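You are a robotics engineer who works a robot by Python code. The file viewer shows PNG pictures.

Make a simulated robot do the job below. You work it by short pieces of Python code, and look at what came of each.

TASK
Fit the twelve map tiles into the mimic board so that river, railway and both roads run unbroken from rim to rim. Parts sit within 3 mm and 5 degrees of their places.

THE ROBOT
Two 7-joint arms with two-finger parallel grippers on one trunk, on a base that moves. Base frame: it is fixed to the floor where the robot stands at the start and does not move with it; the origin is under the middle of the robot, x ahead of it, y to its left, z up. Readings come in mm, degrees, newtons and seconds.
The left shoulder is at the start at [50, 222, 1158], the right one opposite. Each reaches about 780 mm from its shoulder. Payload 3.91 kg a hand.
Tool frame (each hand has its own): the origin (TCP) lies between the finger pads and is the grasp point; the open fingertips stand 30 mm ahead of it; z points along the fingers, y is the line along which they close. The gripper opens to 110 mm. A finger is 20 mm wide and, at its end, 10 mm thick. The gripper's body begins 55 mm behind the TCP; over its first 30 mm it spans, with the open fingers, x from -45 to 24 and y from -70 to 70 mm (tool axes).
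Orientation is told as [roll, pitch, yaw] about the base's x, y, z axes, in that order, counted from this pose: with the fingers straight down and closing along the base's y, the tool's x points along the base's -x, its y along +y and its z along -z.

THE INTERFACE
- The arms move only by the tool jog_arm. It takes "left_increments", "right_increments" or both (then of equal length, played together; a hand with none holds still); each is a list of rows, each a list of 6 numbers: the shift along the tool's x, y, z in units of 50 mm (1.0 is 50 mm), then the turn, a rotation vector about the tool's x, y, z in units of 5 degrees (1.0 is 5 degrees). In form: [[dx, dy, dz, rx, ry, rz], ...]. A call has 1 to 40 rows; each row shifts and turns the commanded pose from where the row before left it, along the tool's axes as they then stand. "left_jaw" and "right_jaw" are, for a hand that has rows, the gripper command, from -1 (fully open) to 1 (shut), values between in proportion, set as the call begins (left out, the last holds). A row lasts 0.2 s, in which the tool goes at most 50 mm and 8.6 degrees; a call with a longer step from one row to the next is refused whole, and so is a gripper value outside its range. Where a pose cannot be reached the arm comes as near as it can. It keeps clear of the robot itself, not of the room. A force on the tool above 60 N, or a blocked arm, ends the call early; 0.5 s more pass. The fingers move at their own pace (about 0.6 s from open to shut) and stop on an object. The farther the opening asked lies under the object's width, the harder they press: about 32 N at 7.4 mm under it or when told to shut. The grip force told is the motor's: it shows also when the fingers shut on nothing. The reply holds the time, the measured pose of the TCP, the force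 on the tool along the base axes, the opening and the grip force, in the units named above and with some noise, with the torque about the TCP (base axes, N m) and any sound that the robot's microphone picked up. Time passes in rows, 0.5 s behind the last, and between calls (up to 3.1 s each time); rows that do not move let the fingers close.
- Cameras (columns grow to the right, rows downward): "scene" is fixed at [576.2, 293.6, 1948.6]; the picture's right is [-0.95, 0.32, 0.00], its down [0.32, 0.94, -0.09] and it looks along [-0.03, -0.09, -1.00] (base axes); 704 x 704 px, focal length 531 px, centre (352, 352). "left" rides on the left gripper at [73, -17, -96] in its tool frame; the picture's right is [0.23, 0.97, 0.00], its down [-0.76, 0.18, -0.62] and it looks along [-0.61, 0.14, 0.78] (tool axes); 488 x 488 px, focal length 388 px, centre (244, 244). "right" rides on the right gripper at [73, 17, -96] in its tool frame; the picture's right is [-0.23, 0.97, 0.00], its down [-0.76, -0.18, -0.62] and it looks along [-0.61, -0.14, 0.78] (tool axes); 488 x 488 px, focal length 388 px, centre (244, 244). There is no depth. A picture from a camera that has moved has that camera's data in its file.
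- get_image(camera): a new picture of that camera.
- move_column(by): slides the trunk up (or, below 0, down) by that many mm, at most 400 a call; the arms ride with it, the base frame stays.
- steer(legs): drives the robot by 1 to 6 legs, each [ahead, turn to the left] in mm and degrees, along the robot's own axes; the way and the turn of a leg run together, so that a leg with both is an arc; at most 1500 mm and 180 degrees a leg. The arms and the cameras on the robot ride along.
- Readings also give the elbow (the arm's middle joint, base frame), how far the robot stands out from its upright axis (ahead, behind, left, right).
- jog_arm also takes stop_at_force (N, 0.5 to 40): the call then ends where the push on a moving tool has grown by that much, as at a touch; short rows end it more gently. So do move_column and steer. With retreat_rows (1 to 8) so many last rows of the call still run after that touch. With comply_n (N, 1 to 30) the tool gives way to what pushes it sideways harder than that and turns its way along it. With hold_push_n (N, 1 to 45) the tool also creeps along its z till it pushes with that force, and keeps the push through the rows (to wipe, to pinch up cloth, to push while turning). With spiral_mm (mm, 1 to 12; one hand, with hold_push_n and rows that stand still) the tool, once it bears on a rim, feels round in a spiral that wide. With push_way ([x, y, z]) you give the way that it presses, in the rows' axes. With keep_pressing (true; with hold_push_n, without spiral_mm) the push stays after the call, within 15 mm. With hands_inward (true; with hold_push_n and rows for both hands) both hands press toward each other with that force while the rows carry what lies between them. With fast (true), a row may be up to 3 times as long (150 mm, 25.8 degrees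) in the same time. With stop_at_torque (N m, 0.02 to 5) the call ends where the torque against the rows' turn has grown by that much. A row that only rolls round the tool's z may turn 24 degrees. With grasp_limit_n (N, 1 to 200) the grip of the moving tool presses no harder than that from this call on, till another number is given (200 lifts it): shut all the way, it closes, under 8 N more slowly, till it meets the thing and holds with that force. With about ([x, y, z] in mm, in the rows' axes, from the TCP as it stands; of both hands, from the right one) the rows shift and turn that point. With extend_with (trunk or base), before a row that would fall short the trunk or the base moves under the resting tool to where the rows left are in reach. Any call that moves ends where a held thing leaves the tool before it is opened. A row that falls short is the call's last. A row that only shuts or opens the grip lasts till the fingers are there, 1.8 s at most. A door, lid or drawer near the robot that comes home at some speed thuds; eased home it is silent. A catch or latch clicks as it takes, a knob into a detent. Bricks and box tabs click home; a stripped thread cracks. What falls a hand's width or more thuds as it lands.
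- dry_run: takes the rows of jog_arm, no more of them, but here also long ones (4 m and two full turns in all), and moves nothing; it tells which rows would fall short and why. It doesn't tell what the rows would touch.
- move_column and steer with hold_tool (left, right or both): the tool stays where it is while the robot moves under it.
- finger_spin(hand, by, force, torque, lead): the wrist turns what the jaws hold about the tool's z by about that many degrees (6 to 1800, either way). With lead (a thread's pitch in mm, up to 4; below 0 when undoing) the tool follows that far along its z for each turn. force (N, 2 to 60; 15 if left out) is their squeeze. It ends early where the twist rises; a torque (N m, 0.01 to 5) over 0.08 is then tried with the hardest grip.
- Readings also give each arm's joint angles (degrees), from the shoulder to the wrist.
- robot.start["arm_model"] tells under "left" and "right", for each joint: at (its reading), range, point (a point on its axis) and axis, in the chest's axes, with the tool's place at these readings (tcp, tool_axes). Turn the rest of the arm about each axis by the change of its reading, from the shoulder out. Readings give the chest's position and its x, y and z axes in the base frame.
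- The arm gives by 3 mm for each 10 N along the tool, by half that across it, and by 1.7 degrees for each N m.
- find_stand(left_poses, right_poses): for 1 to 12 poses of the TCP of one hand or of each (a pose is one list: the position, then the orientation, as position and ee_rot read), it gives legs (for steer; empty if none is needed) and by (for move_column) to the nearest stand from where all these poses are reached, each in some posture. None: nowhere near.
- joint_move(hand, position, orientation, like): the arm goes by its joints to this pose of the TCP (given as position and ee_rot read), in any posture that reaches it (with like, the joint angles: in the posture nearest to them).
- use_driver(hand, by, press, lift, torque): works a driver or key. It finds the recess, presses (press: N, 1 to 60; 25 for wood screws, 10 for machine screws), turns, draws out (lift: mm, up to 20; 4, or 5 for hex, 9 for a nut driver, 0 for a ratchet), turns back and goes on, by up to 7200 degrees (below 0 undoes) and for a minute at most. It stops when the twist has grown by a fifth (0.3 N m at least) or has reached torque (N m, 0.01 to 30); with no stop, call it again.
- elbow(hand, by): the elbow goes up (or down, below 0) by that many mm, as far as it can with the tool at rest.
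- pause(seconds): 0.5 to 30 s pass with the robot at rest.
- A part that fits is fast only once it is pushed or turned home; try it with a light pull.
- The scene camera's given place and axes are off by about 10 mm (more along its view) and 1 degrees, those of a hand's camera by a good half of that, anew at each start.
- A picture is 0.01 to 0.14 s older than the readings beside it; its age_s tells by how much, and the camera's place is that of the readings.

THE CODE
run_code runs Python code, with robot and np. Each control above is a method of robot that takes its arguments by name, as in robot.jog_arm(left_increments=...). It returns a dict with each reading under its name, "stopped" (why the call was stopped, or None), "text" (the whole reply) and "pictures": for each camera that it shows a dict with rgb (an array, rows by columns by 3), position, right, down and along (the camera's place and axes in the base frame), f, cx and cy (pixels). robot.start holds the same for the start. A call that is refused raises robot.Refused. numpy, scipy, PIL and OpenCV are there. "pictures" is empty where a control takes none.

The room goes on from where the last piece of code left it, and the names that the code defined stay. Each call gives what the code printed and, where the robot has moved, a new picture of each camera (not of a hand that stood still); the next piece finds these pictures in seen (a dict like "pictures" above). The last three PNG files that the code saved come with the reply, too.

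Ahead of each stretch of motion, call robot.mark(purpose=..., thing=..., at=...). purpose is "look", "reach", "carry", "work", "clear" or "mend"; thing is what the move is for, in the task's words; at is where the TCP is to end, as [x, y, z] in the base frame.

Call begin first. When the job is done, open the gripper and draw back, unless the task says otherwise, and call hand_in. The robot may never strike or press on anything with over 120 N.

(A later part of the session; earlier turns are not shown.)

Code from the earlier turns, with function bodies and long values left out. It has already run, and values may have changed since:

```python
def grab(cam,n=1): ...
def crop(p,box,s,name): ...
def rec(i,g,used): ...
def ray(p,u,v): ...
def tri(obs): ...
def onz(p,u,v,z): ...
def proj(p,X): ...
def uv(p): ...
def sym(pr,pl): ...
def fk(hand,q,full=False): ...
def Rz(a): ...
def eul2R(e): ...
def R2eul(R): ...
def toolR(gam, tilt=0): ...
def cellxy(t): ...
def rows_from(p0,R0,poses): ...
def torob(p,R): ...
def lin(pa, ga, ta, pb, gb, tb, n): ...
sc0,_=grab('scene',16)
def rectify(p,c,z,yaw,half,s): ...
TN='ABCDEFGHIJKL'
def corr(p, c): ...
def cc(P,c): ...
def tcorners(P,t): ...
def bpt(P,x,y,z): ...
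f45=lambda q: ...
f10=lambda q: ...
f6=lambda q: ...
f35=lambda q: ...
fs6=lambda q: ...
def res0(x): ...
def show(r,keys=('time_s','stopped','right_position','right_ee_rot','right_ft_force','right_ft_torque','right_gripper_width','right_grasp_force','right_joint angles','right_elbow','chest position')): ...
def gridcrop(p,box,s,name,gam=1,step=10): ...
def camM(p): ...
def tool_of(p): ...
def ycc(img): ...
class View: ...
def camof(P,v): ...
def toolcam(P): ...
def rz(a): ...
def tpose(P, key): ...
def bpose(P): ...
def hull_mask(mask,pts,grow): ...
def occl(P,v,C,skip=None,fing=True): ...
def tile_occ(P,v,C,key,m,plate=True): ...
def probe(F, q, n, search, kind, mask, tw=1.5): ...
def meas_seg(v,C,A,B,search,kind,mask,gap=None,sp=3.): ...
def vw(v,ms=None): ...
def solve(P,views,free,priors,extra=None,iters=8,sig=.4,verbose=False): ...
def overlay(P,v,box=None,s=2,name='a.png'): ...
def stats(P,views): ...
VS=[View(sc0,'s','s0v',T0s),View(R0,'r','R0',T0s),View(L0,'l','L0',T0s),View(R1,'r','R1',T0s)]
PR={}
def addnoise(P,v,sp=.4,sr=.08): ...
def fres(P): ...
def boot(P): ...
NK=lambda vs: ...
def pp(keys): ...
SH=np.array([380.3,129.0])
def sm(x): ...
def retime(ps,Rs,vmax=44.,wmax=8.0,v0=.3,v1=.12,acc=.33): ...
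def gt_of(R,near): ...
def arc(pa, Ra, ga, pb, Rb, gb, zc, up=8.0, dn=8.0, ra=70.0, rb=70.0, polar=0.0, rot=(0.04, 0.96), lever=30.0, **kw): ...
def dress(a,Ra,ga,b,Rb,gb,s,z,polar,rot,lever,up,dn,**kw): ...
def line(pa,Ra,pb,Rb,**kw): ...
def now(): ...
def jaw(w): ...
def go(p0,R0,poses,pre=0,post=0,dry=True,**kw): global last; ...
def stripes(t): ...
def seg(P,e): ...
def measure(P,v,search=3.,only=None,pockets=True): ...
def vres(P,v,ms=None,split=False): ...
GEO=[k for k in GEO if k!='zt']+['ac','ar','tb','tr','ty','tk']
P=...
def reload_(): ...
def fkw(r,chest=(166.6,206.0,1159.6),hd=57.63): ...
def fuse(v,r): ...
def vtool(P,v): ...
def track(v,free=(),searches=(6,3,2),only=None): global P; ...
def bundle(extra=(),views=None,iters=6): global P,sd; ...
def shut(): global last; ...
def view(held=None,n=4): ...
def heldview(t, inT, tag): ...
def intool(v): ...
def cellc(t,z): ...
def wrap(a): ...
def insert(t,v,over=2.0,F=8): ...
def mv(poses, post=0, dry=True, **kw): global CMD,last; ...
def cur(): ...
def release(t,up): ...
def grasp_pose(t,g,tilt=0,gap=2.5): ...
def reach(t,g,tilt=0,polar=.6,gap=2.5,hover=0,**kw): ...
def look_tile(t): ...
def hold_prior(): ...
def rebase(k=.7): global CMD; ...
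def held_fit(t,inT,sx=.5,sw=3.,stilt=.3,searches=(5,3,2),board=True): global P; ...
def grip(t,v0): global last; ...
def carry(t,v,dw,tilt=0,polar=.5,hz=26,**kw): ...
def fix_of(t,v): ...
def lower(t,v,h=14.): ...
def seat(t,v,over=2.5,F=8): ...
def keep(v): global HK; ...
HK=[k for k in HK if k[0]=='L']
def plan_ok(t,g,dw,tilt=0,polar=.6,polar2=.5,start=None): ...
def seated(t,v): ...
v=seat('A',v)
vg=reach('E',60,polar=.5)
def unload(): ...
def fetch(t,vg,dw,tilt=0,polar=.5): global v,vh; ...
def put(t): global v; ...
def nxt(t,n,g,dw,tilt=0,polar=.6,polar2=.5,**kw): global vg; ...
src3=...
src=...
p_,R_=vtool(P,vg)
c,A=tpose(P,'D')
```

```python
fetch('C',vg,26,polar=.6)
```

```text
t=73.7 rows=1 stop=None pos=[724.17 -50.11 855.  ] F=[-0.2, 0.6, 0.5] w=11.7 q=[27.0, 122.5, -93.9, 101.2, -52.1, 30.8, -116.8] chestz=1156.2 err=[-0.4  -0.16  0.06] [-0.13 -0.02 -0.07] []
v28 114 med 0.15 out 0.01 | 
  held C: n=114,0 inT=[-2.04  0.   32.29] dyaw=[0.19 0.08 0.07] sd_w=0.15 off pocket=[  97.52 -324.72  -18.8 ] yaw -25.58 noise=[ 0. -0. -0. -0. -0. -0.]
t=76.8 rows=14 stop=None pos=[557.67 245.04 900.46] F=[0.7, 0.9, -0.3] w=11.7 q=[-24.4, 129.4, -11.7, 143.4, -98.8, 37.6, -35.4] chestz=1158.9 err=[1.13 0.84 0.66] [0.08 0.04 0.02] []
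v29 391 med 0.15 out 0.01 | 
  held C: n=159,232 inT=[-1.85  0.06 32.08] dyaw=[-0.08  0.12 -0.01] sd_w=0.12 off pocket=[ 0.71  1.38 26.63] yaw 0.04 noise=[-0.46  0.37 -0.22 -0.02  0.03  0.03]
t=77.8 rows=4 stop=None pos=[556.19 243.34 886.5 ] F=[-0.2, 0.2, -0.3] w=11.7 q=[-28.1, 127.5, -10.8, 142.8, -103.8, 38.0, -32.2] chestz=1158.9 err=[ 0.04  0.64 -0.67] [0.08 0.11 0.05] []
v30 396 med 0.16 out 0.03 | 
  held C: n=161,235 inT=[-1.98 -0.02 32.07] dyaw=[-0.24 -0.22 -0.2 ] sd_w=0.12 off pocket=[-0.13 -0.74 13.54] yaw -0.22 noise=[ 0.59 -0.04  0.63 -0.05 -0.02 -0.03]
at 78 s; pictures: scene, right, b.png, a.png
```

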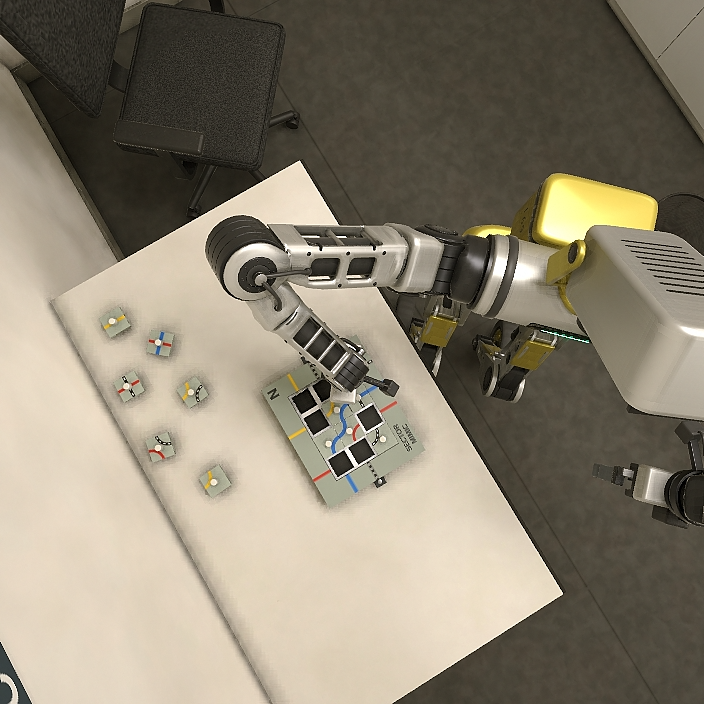

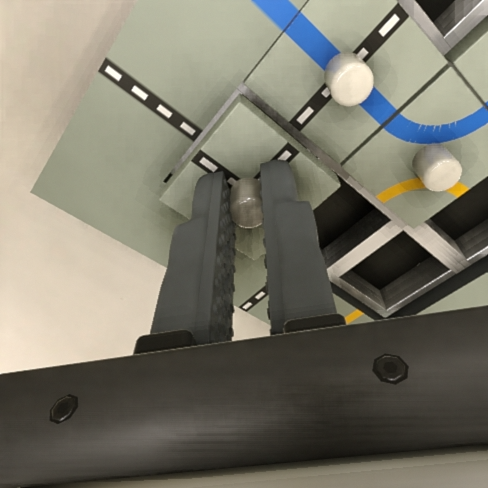

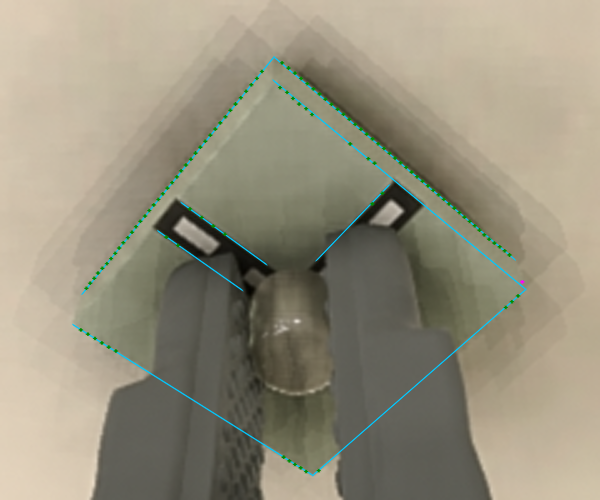

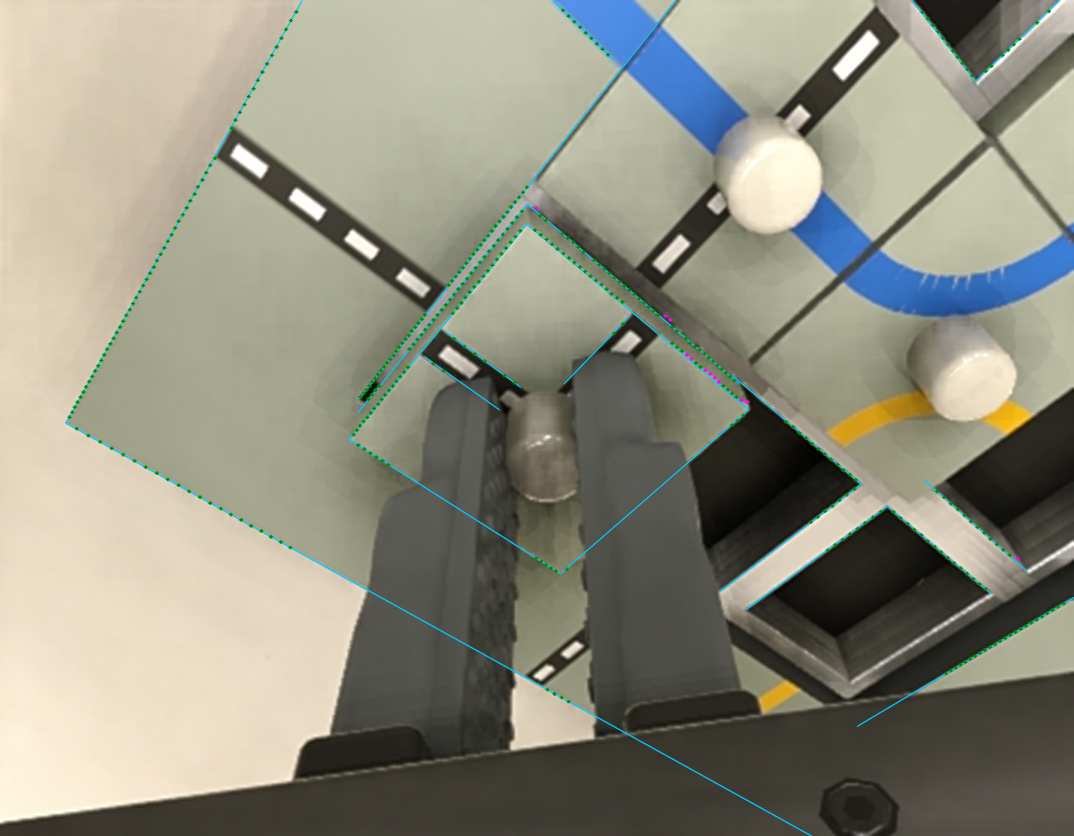

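```python
src=src.replace("('b',1,1,1)]","('b',1,1,1),('k',0,-1,-1.5),('k',1,-1,0),('k',1,1,0)]").replace("[(('s',i,s),'s',m) for i in range(6) for s in(-1,1)]","[(('s',i,s),'s' if i<6 else 'd',m) for i in range(9) for s in(-1,1)]")
reload_(); P['wk']=2.8; GEO.append('wk')
put('C')
for w in VS[-6:]:
    if w.held: measure(P,w,2,['b'])
bundle(HK); pp(GEO); hold_prior()
Cs=camof(P,VS[0]); W1,W2=onz(Cs,52,298,802),onz(Cs,272,703,802); wd=(W2-W1)[:2]; wd/=np.linalg.norm(wd); wn=np.array([wd[1],-wd[0]])
print('wall normal',np.degrees(np.arctan2(wn[1],wn[0])),'baseboard',[(onz(Cs,*q,0)-W1)[:2]@wn for q in[(120,255),(25,85)]])
for t in 'FGHIJK': print(t,np.array([P[t+'x'],P[t+'y']]),'to wall',(W1[:2]-[P[t+'x'],P[t+'y']])@wn,'reach',np.hypot(P[t+'x']-SH[0],P[t+'y']-SH[1]),'turn',wrap(P['byaw']-P[t+'w']))
for t,g,dw in [('K',120,-93),('I',100,85),('G',110,43)]: print(t,plan_ok(t,g,dw,polar=0,polar2=0))
gridcrop(sc0,(0,180,180,400),5,'a.png',step=20);
```

```text
t=80.2 rows=8 stop=stopped in row 8 (right hand): the force on the tool changed by as much as was asked; the commanded pose now lies on the row's line, as far along as the tool got pos=[557.01 244.04 873.95] F=[-0.1, 0.6, 0.7] w=11.7 q=[-33.2, 126.2, -8.3, 141.6, -108.5, 38.6, -28.6] chestz=1158.8 err=[0.9  0.59 2.83] [-0.13 -0.13 -0.19] []
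v31 341 med 0.15 out 0.02 | 
  held C: n=96,245 inT=[-2.13  0.1  32.16] dyaw=[-0.06 -0.29  0.03] sd_w=0.13 off pocket=[ 0.27 -0.17  0.01] yaw 0.04 noise=[-0.28 -0.05 -0.28 -0.01 -0.02  0.03]
v26 377 med 0.11 out 0.00 | v27 141 med 0.12 out 0.00 | v29 290 med 0.08 out 0.00 | v30 286 med 0.09 out 0.00 | v31 245 med 0.06 out 0.00 | 
h1=24.01±0.38, h2=36.73±0.39, a=24.39±0.03, bx=590.64±0.11, by=327.31±0.10, byaw=12.79±0.04, pit=49.98±0.04, zg=832.37±0.38, zb=841.49±0.38, ox=115.23±0.09, oy=140.23±0.10, rm=0.19±0.02, ah=20.36±0.02, rk=6.72±0.04, wb=3.67±0.02, wr=2.66±0.08, wy=2.74±0.02, fw=9.66±0.16, fz=30.37±0.41, ac=25.04±0.17, ar=25.03±0.21, tb=3.61±0.02, tr=2.60±0.02, ty=3.06±0.10, tk=2.86±0.02, tp=8.84±0.10, wk=2.85±0.02
wall normal 12.420210152867512 baseboard [np.float64(12.652149969839865), np.float64(12.658549882141266)]
F [992.13 -21.3 ] to wall 98.39679794910437 reach 630.0214248287729 turn -1.006512429162683
G [912.3   52.04] to wall 160.5836905594107 reach 537.5422074555574 turn 42.84663162100907
H [1000.34  120.64] to wall 59.849367328141 reach 620.1006797869884 turn 0.7135672106475113
I [876.23 173.94] to wall 169.59242022556944 reach 497.96414452584617 turn 85.22691747199627
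J [972.77 263.54] to wall 56.04080786376702 reach 607.5559206770928 turn -79.73561464028813
K [883.35 366.06] to wall 121.31577425366457 reach 556.1124209336376 turn -93.14698385195403
K (13, 17, 'every row is in reach')
I (13, 16, 'every row is in reach')
G (15, 16, 'every row is in reach')
at 80 s; pictures: scene, right, b.png, a.png
```

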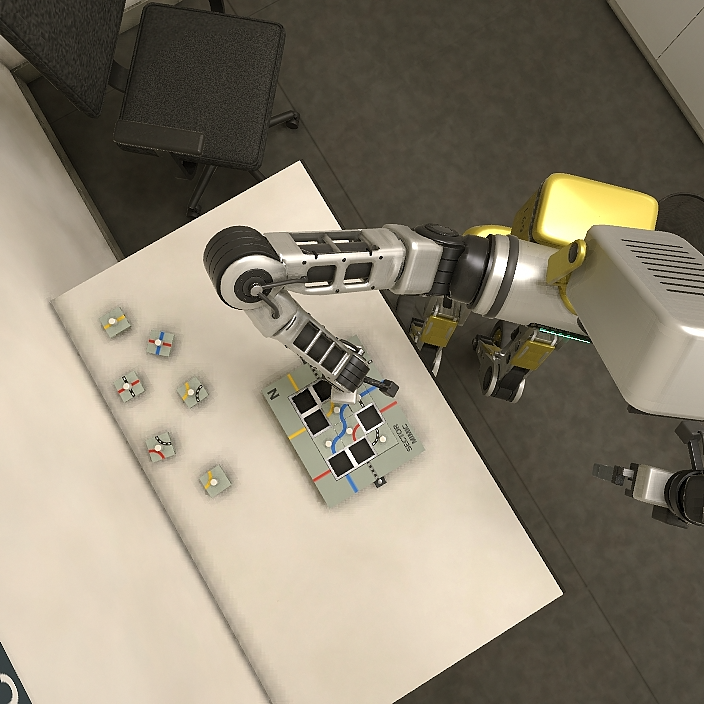

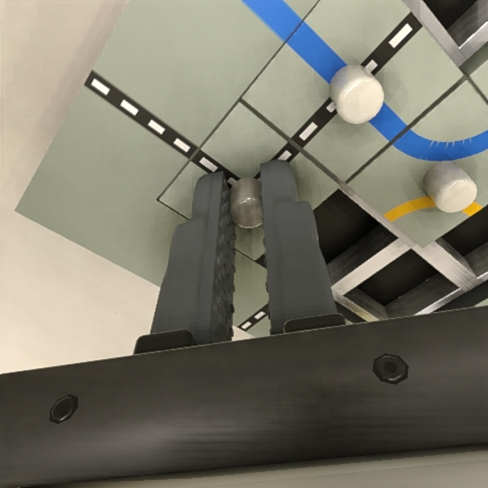

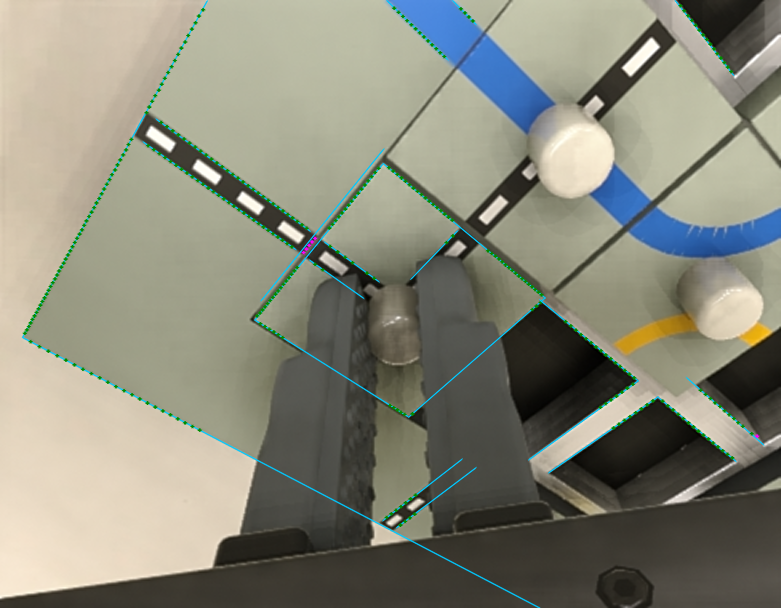

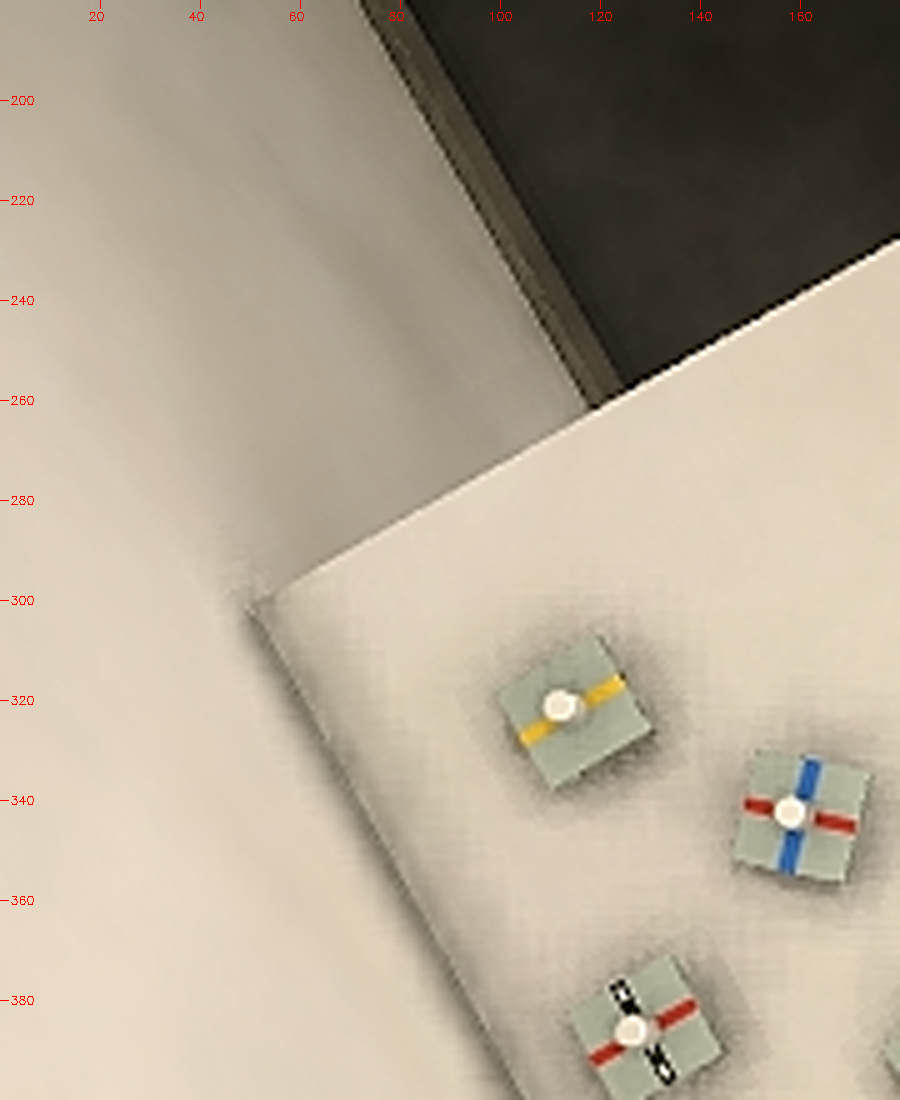

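```python
nxt('C','K',125,-93,polar=0,polar2=0,gap=2.8)
```

```text
(13, 17, 'every row is in reach')
t=80.7 rows=1 stop=None pos=[557.   243.98 873.85] F=[-0.5, -0.1, 0.5] w=35.9 q=[-33.3, 126.2, -8.3, 141.6, -108.5, 38.6, -28.5] chestz=1158.8 err=[ 0.89  0.53 -0.1 ] [-0.13 -0.12 -0.2 ] []
t=85.6 rows=13 stop=None pos=[883.65 366.95 852.99] F=[0.2, -0.7, 1.3] w=35.9 q=[60.8, 45.6, -44.4, 37.5, -120.6, 87.6, -83.4] chestz=1158.4 err=[ 0.29  0.89 -1.82] [ 0.09 -0.14  0.37] []
v32 132 med 0.26 out 0.02 | 
tile in tool [-0.27 -0.06 32.16] yaw 105.61
at 86 s; pictures: scene, right, a.png
```

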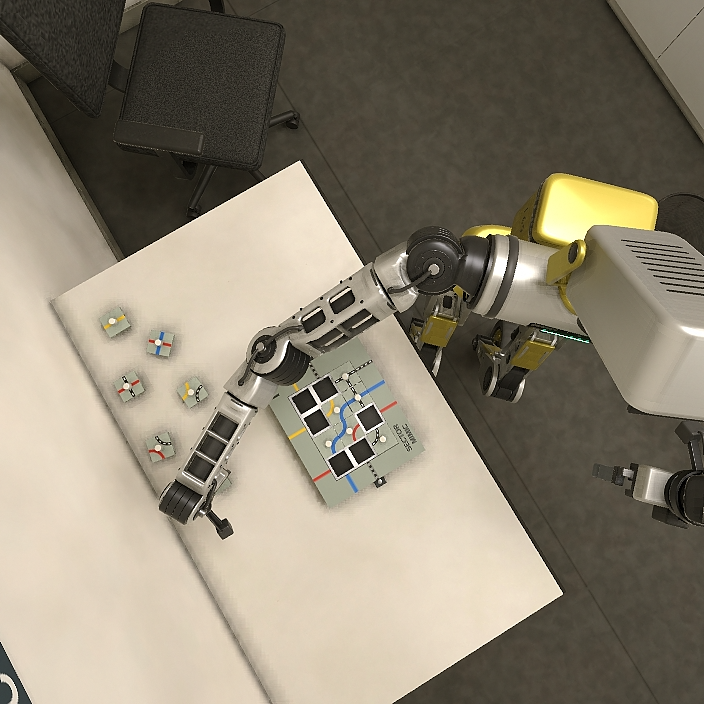

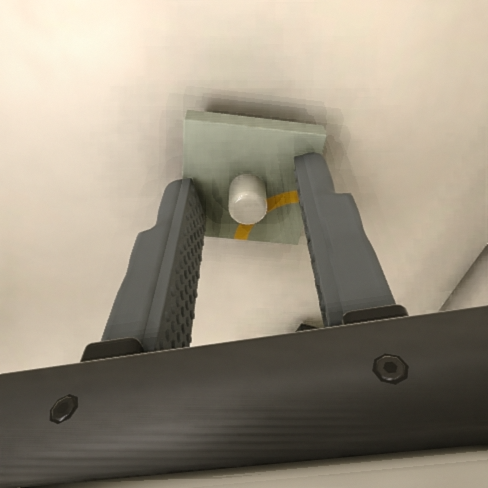

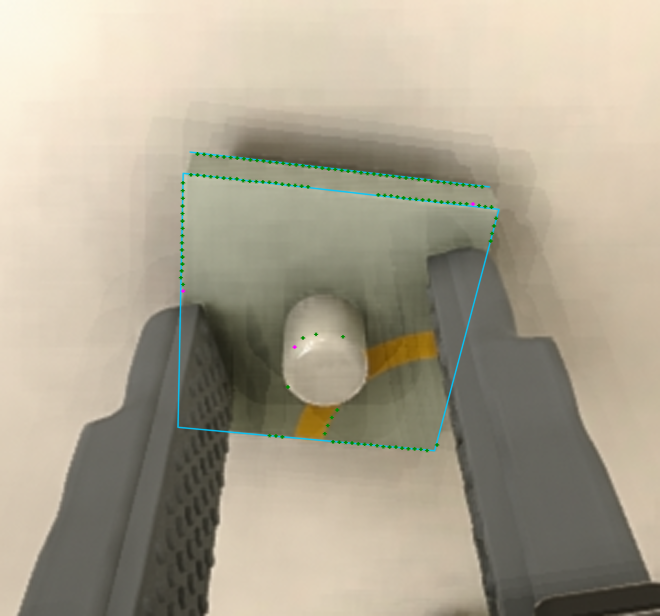

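```python
src=src.replace("PAT[t][i-3]","PAT[t][i]"); reload_()
fetch('K',vg,-93,polar=0)
```

```text
t=86.1 rows=1 stop=None pos=[883.5  367.03 853.15] F=[-0.8, -0.2, 0.5] w=12.1 q=[60.7, 45.7, -44.4, 37.6, -120.6, 87.7, -83.3] chestz=1158.4 err=[-0.06  0.35 -0.38] [ 0.03 -0.07  0.2 ] []
v33 129 med 0.29 out 0.00 | 
  held K: n=129,0 inT=[-0.47  0.15 32.11] dyaw=[-0.13  0.14  0.22] sd_w=0.21 off pocket=[244.82  48.53 -20.44] yaw 93.05 noise=[-0.  0. -0.  0.  0. -0.]
t=90.1 rows=18 stop=None pos=[657.71 266.54 899.27] F=[-0.9, -0.5, -0.4] w=12.1 q=[10.4, 90.5, -25.2, 122.4, -97.2, 77.3, 58.4] chestz=1158.7 err=[ 1.46  0.81 -0.33] [-0.05  0.43 -0.13] []
v34 307 med 0.18 out 0.07 | 
  held K: n=107,200 inT=[-0.33  0.1  32.05] dyaw=[ 0.1  -0.22 -0.48] sd_w=0.16 off pocket=[ 1.    0.44 26.04] yaw -0.52 noise=[-0.36 -0.37  0.3   0.07  0.05  0.09]
t=91.4 rows=4 stop=None pos=[656.1  264.57 887.61] F=[-0.1, -0.9, 0.4] w=12.1 q=[9.3, 89.6, -26.2, 122.1, -99.1, 76.0, 58.3] chestz=1158.7 err=[ 0.72 -0.51  0.06] [-0.02  0.34 -0.14] []
v35 323 med 0.13 out 0.01 | 
  held K: n=132,191 inT=[-0.29  0.02 32.1 ] dyaw=[ 0.03 -0.08 -0.32] sd_w=0.14 off pocket=[-0.71 -0.05 14.51] yaw 0.14 noise=[-0.33  0.62  0.49  0.1   0.08  0.08]
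at 91 s; pictures: scene, right, b.png, a.png
```

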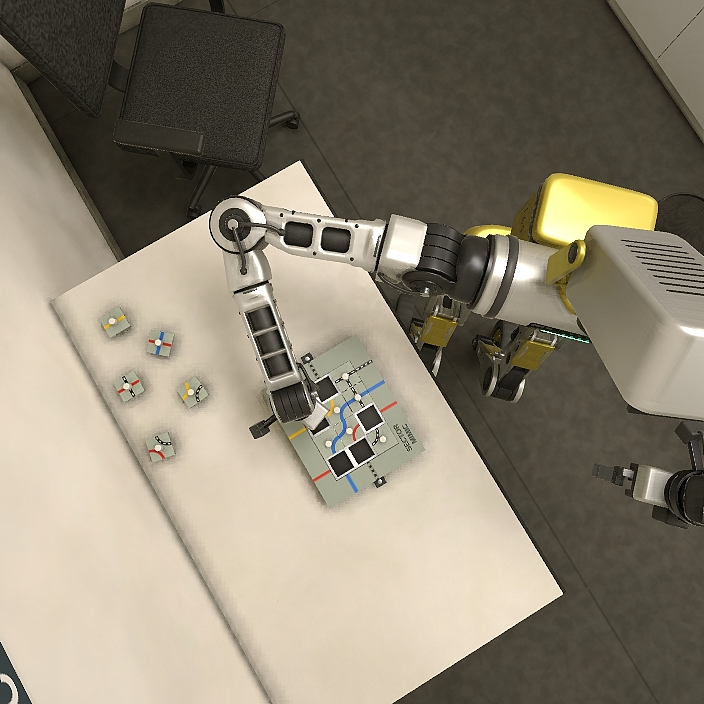

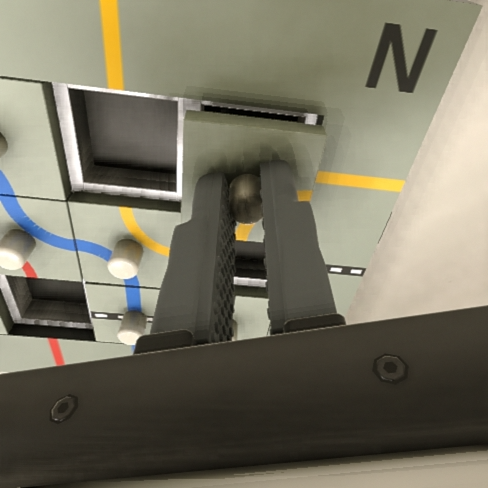

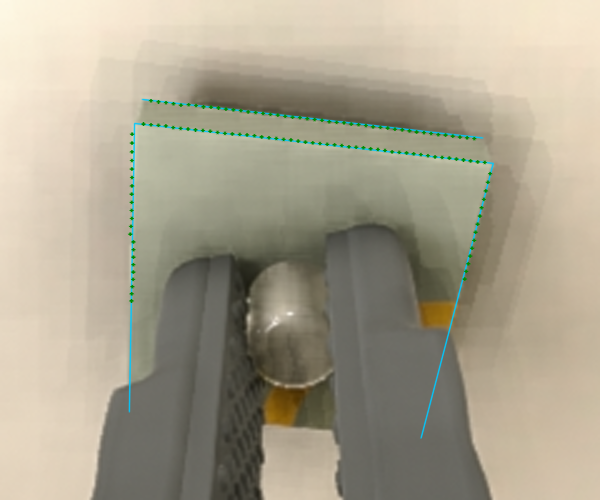

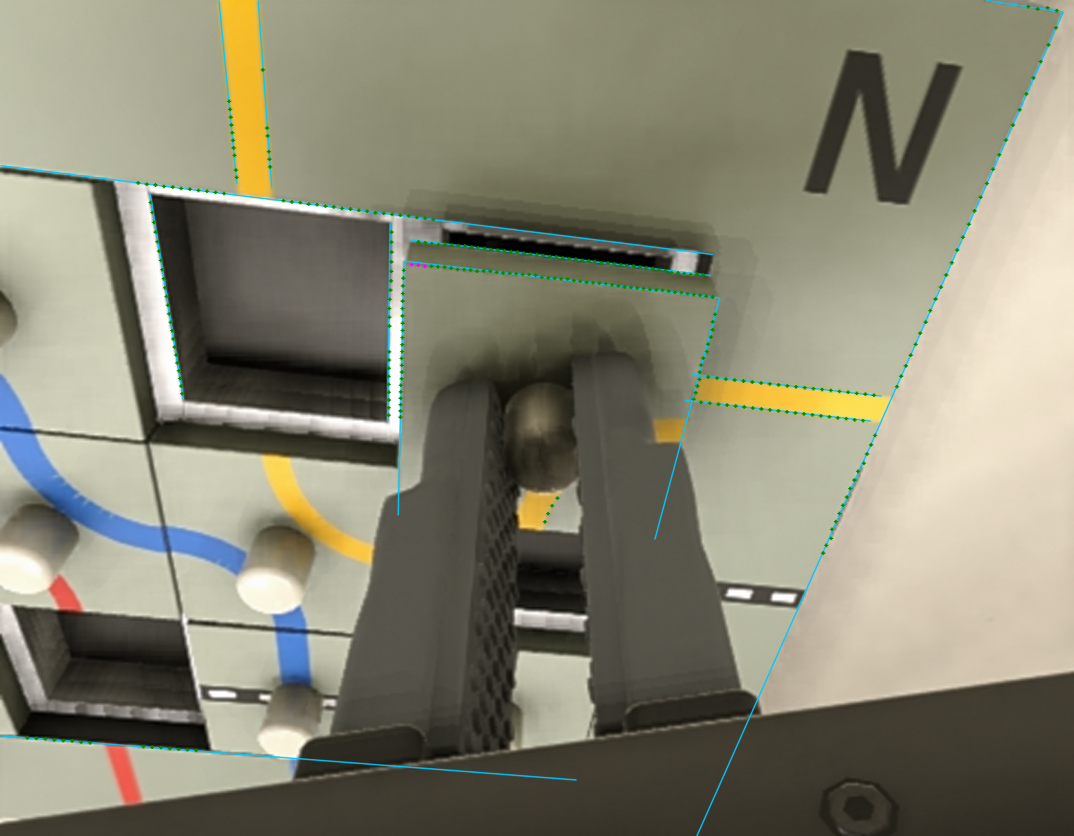

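```python
put('K'); nxt('K','I',32,85,polar=0,polar2=0,gap=2.8)
```

```text
t=93.2 rows=8 stop=None pos=[656.65 265.48 873.36] F=[-0.9, -1.8, 4.7] w=12.1 q=[8.5, 87.6, -27.2, 121.1, -101.7, 75.4, 58.3] chestz=1158.8 err=[0.6  0.2  2.82] [-0.02  0.24 -0.04] []
v36 262 med 0.16 out 0.00 | 
  held K: n=87,175 inT=[-0.43 -0.01 32.04] dyaw=[ 0.03 -0.18 -0.61] sd_w=0.16 off pocket=[-0.32  0.01 -0.26] yaw -0.14 noise=[-0.45 -0.09 -0.09  0.09  0.07  0.13]
(11, 16, 'every row is in reach')
t=93.8 rows=1 stop=None pos=[656.41 266.82 873.23] F=[-0.4, 0.9, 1.9] w=35.8 q=[8.5, 87.6, -27.2, 121.3, -102.0, 75.4, 58.5] chestz=1158.7 err=[0.36 1.53 1.29] [0.05 0.01 0.03] []
t=96.4 rows=11 stop=None pos=[875.04 172.93 853.3 ] F=[-0.4, 0.0, -0.8] w=36.3 q=[17.4, 77.5, -23.4, 66.9, -98.7, 80.5, 7.5] chestz=1158.7 err=[-1.19 -1.02 -1.51] [0.08 0.31 0.09] []
v37 141 med 0.21 out 0.11 | 
tile in tool [ 1.19 -0.37 31.97] yaw -72.25
at 96 s; pictures: scene, right, b.png, a.png
```

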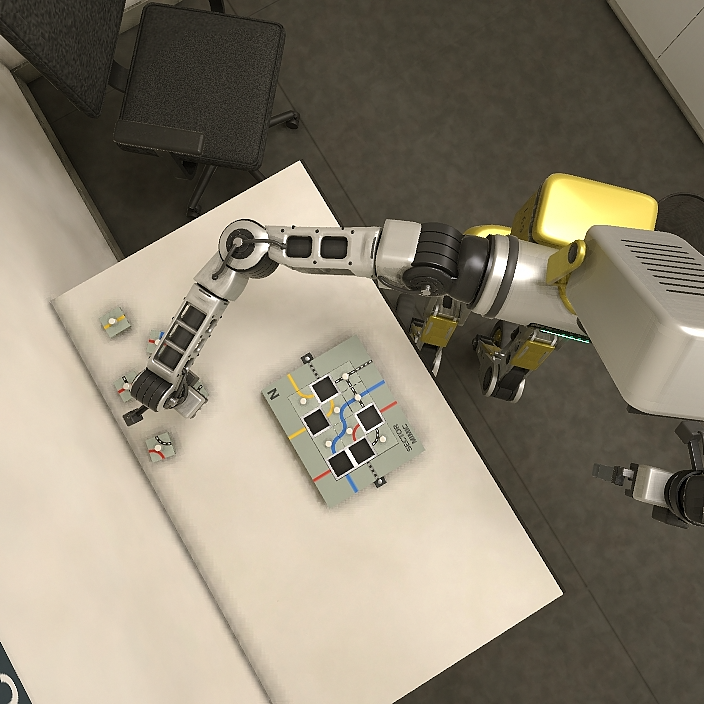

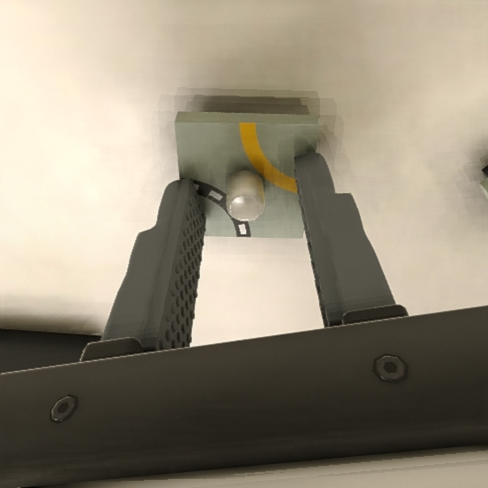

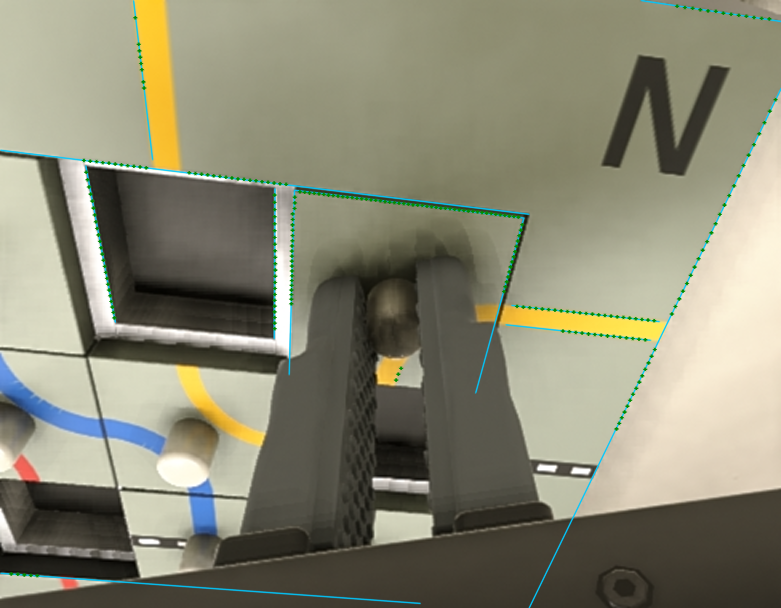

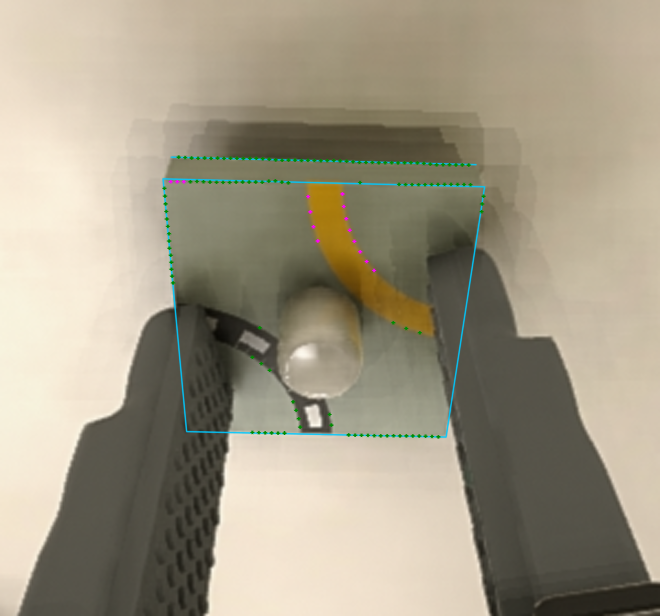

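```python
P['ty']=2.62; GEO.remove('ty')
track(vg,['Ix','Iy','Iw'],searches=(2,2),only=['I']); p_,R_=vtool(P,vg); c,A=tpose(P,'I'); vg.inT=(R_.T@(c-p_),R_.T@A); print(vg.inT[0],P['Iw'])
fetch('I',vg,85,polar=0)
```

```text
v37 139 med 0.16 out 0.03 | 
[ 1.21 -0.36 31.89] -72.33933522238877
t=97.0 rows=1 stop=None pos=[875.01 172.85 853.29] F=[0.1, 0.6, 0.3] w=11.8 q=[17.3, 77.5, -23.4, 67.0, -98.7, 80.5, 7.5] chestz=1158.7 err=[-0.39 -0.38 -0.46] [-0.02  0.12  0.05] []
v38 112 med 0.17 out 0.04 | 
  held I: n=112,0 inT=[ 1.28  0.11 31.87] dyaw=[0.14 0.11 0.07] sd_w=0.15 off pocket=[ 244.22 -138.25  -20.08] yaw -85.06 noise=[ 0.  0.  0. -0.  0. -0.]
t=100.5 rows=17 stop=None pos=[607.73 253.23 899.7 ] F=[-0.1, 1.0, -0.2] w=11.8 q=[6.9, 96.7, -26.9, 133.6, -99.2, 71.0, -16.3] chestz=1158.7 err=[-0.01  0.07  0.34] [ 0.06  0.08 -0.04] []
v39 319 med 0.13 out 0.00 | 
  held I: n=121,198 inT=[ 1.51  0.13 31.78] dyaw=[-0.12 -0.01  0.03] sd_w=0.14 off pocket=[ 0.03  0.33 26.45] yaw -0.01 noise=[ 0.04 -0.13  0.01 -0.03 -0.06  0.  ]
t=101.5 rows=4 stop=None pos=[608.77 253.96 887.54] F=[-0.1, 0.7, -0.5] w=11.8 q=[5.9, 94.6, -27.5, 132.8, -101.6, 71.0, -16.1] chestz=1158.7 err=[0.98 1.13 0.62] [ 0.12 -0.04 -0.11] []
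v40 308 med 0.10 out 0.00 | 
  held I: n=126,182 inT=[ 1.47  0.12 31.78] dyaw=[-0.13 -0.02 -0.02] sd_w=0.14 off pocket=[ 0.55  0.8  14.63] yaw -0.08 noise=[-0.6  -0.27  0.37 -0.04  0.07  0.04]
at 102 s; pictures: scene, right, b.png, a.png
```

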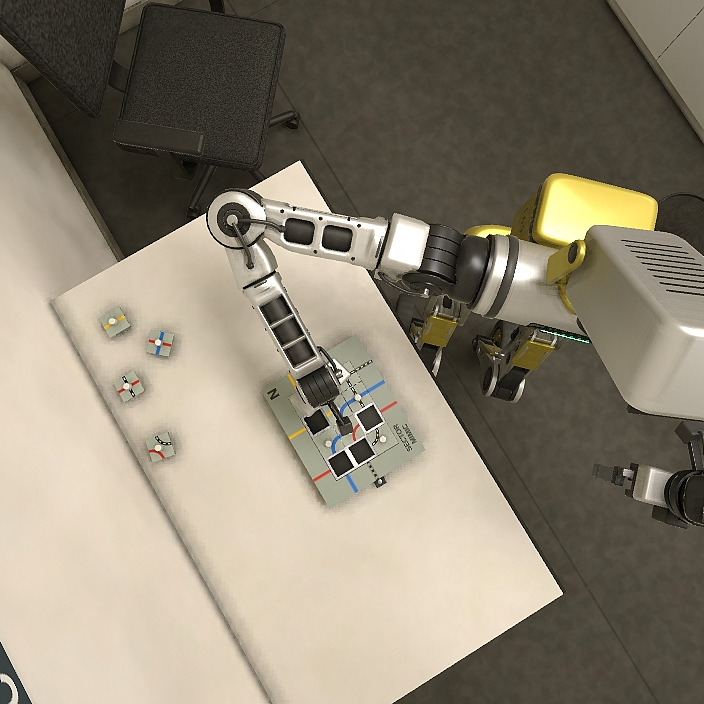

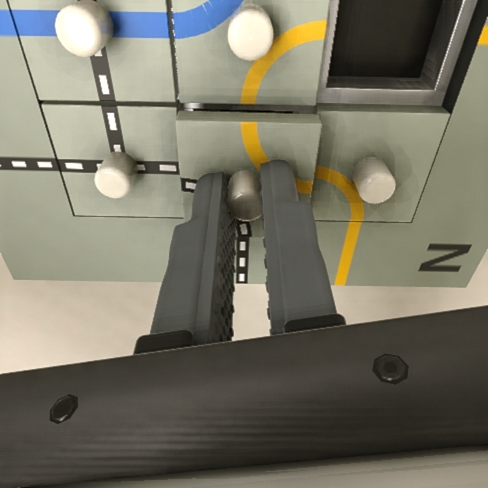

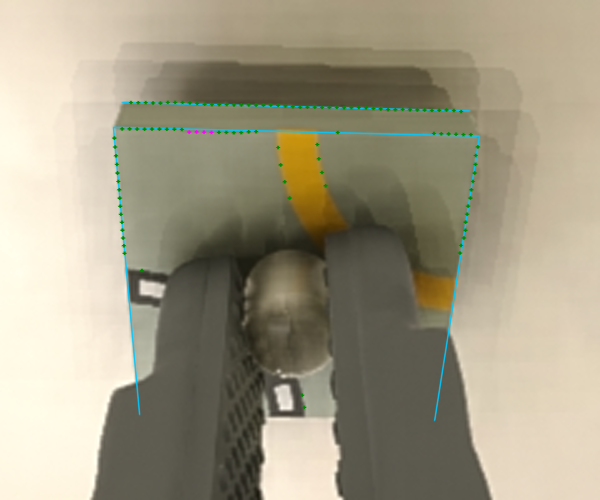

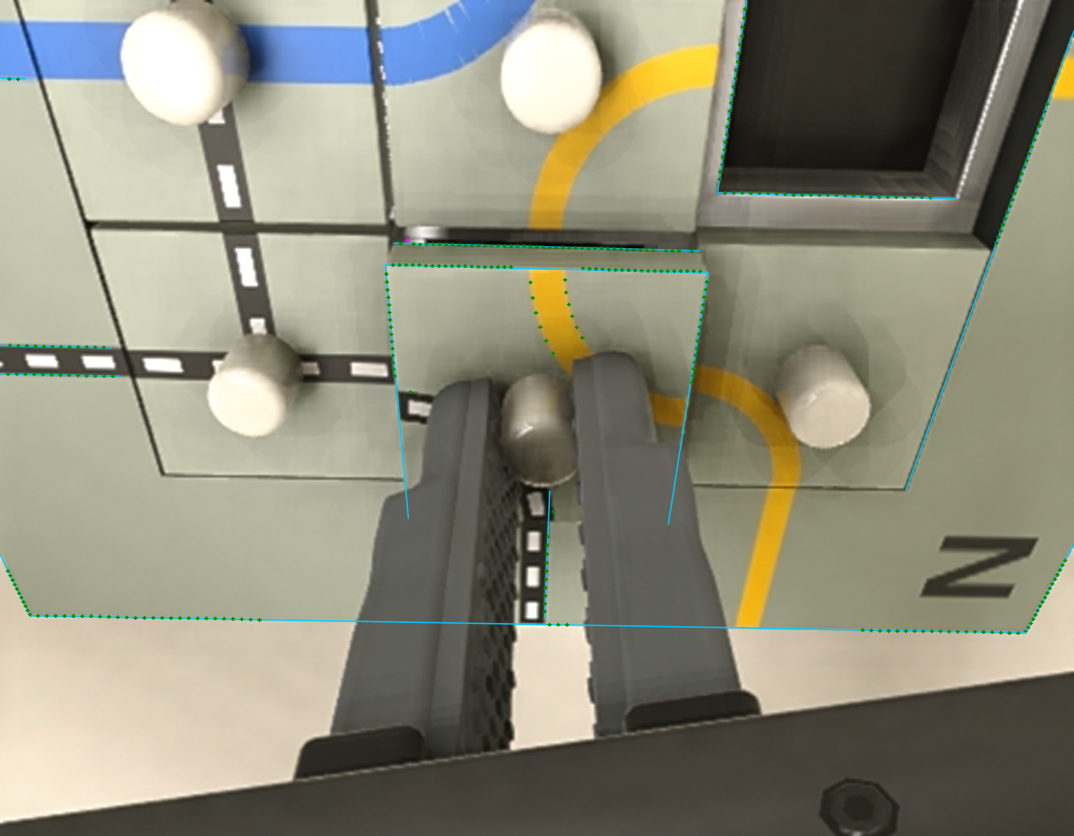

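```python
put('I'); nxt('I','G',50,43,polar=0,polar2=0,gap=2.8)
```

```text
t=103.9 rows=8 stop=stopped in row 8 (right hand): the force on the tool changed by as much as was asked; the commanded pose now lies on the row's line, as far along as the tool got pos=[609.02 252.25 873.2 ] F=[0.2, -0.4, 0.8] w=11.8 q=[4.6, 92.6, -28.6, 131.8, -104.5, 70.5, -15.9] chestz=1158.7 err=[1.59 0.32 3.41] [ 0.06 -0.03 -0.15] []
v41 204 med 0.09 out 0.00 | 
  held I: n=81,123 inT=[ 1.48  0.08 31.87] dyaw=[-0.07  0.07  0.03] sd_w=0.15 off pocket=[ 0.31 -0.12  0.02] yaw -0.03 noise=[-0.85  0.53  0.17 -0.01  0.02 -0.  ]
(14, 16, 'every row is in reach')
t=104.4 rows=1 stop=None pos=[609.02 252.19 873.15] F=[0.0, 0.6, 0.5] w=36.3 q=[4.6, 92.6, -28.6, 131.8, -104.5, 70.5, -15.9] chestz=1158.7 err=[ 1.59  0.26 -0.04] [ 0.06 -0.04 -0.15] []
t=107.6 rows=14 stop=None pos=[911.69  51.43 854.13] F=[-0.2, 1.0, 0.4] w=36.3 q=[13.3, 86.1, -34.4, 49.8, -79.0, 71.4, -32.7] chestz=1158.7 err=[-0.61 -0.6  -0.68] [-0.11 -0.01 -0.03] []
v42 129 med 0.12 out 0.02 | 
tile in tool [ 0.46  1.32 32.44] yaw -30.07
at 108 s; pictures: scene, right, b.png, a.png
```

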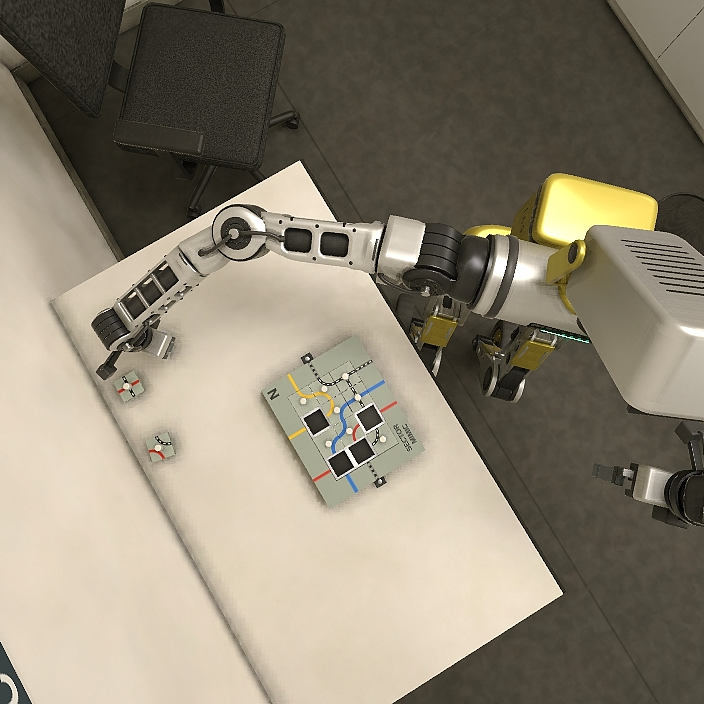

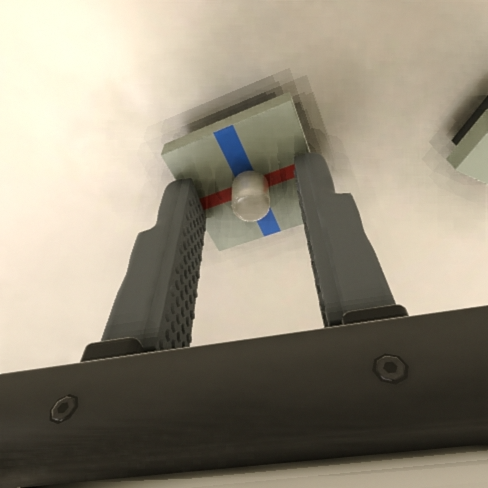

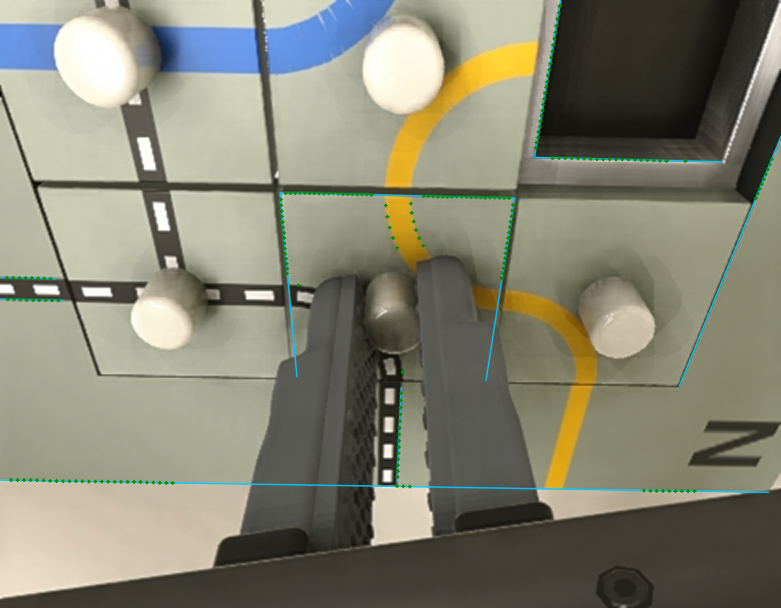

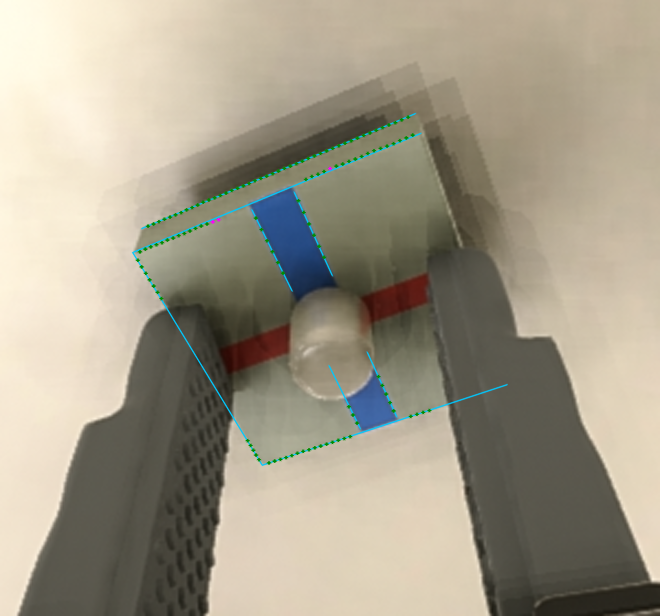

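```python
fetch('G',vg,43,polar=0)
```

```text
t=108.2 rows=1 stop=None pos=[911.71  51.53 854.12] F=[-1.4, 0.3, 0.5] w=12.1 q=[13.3, 86.1, -34.5, 49.9, -79.0, 71.4, -32.7] chestz=1158.7 err=[-0.17 -0.09 -0.21] [-0.05 -0.01  0.04] []
v43 131 med 0.35 out 0.08 | 
  held G: n=131,0 inT=[ 0.32  0.23 32.38] dyaw=[ 0.06 -0.04  0.58] sd_w=0.18 off pocket=[ 202.46 -415.04  -19.74] yaw -42.22 noise=[-0.  0. -0.  0.  0. -0.]
t=111.8 rows=17 stop=None pos=[623.88 412.82 900.01] F=[0.5, 0.8, 0.3] w=12.1 q=[45.4, 52.8, -45.5, 107.5, -112.7, 102.5, 7.1] chestz=1157.8 err=[1.37 1.63 0.14] [ 0.38 -0.11  0.1 ] []
v44 401 med 0.11 out 0.00 | 
  held G: n=101,300 inT=[ 0.45  0.08 32.29] dyaw=[-0.28  0.24 -0.28] sd_w=0.17 off pocket=[ 1.33  1.48 26.37] yaw -0.18 noise=[-0.21 -0.25  0.14 -0.03  0.08 -0.  ]
t=112.9 rows=4 stop=None pos=[622.79 409.64 888.69] F=[-0.2, 0.8, -0.4] w=12.1 q=[43.9, 53.2, -46.0, 107.6, -113.6, 100.9, 7.0] chestz=1157.8 err=[1.24 0.17 1.2 ] [ 0.28 -0.03 -0.08] []
v45 409 med 0.12 out 0.00 | 
  held G: n=108,301 inT=[ 0.45  0.08 32.31] dyaw=[-0.24  0.21 -0.28] sd_w=0.16 off pocket=[ 0.06 -0.83 15.1 ] yaw -0.19 noise=[ 0.16  0.44  0.2   0.01  0.   -0.01]
at 113 s; pictures: scene, right, b.png, a.png
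```

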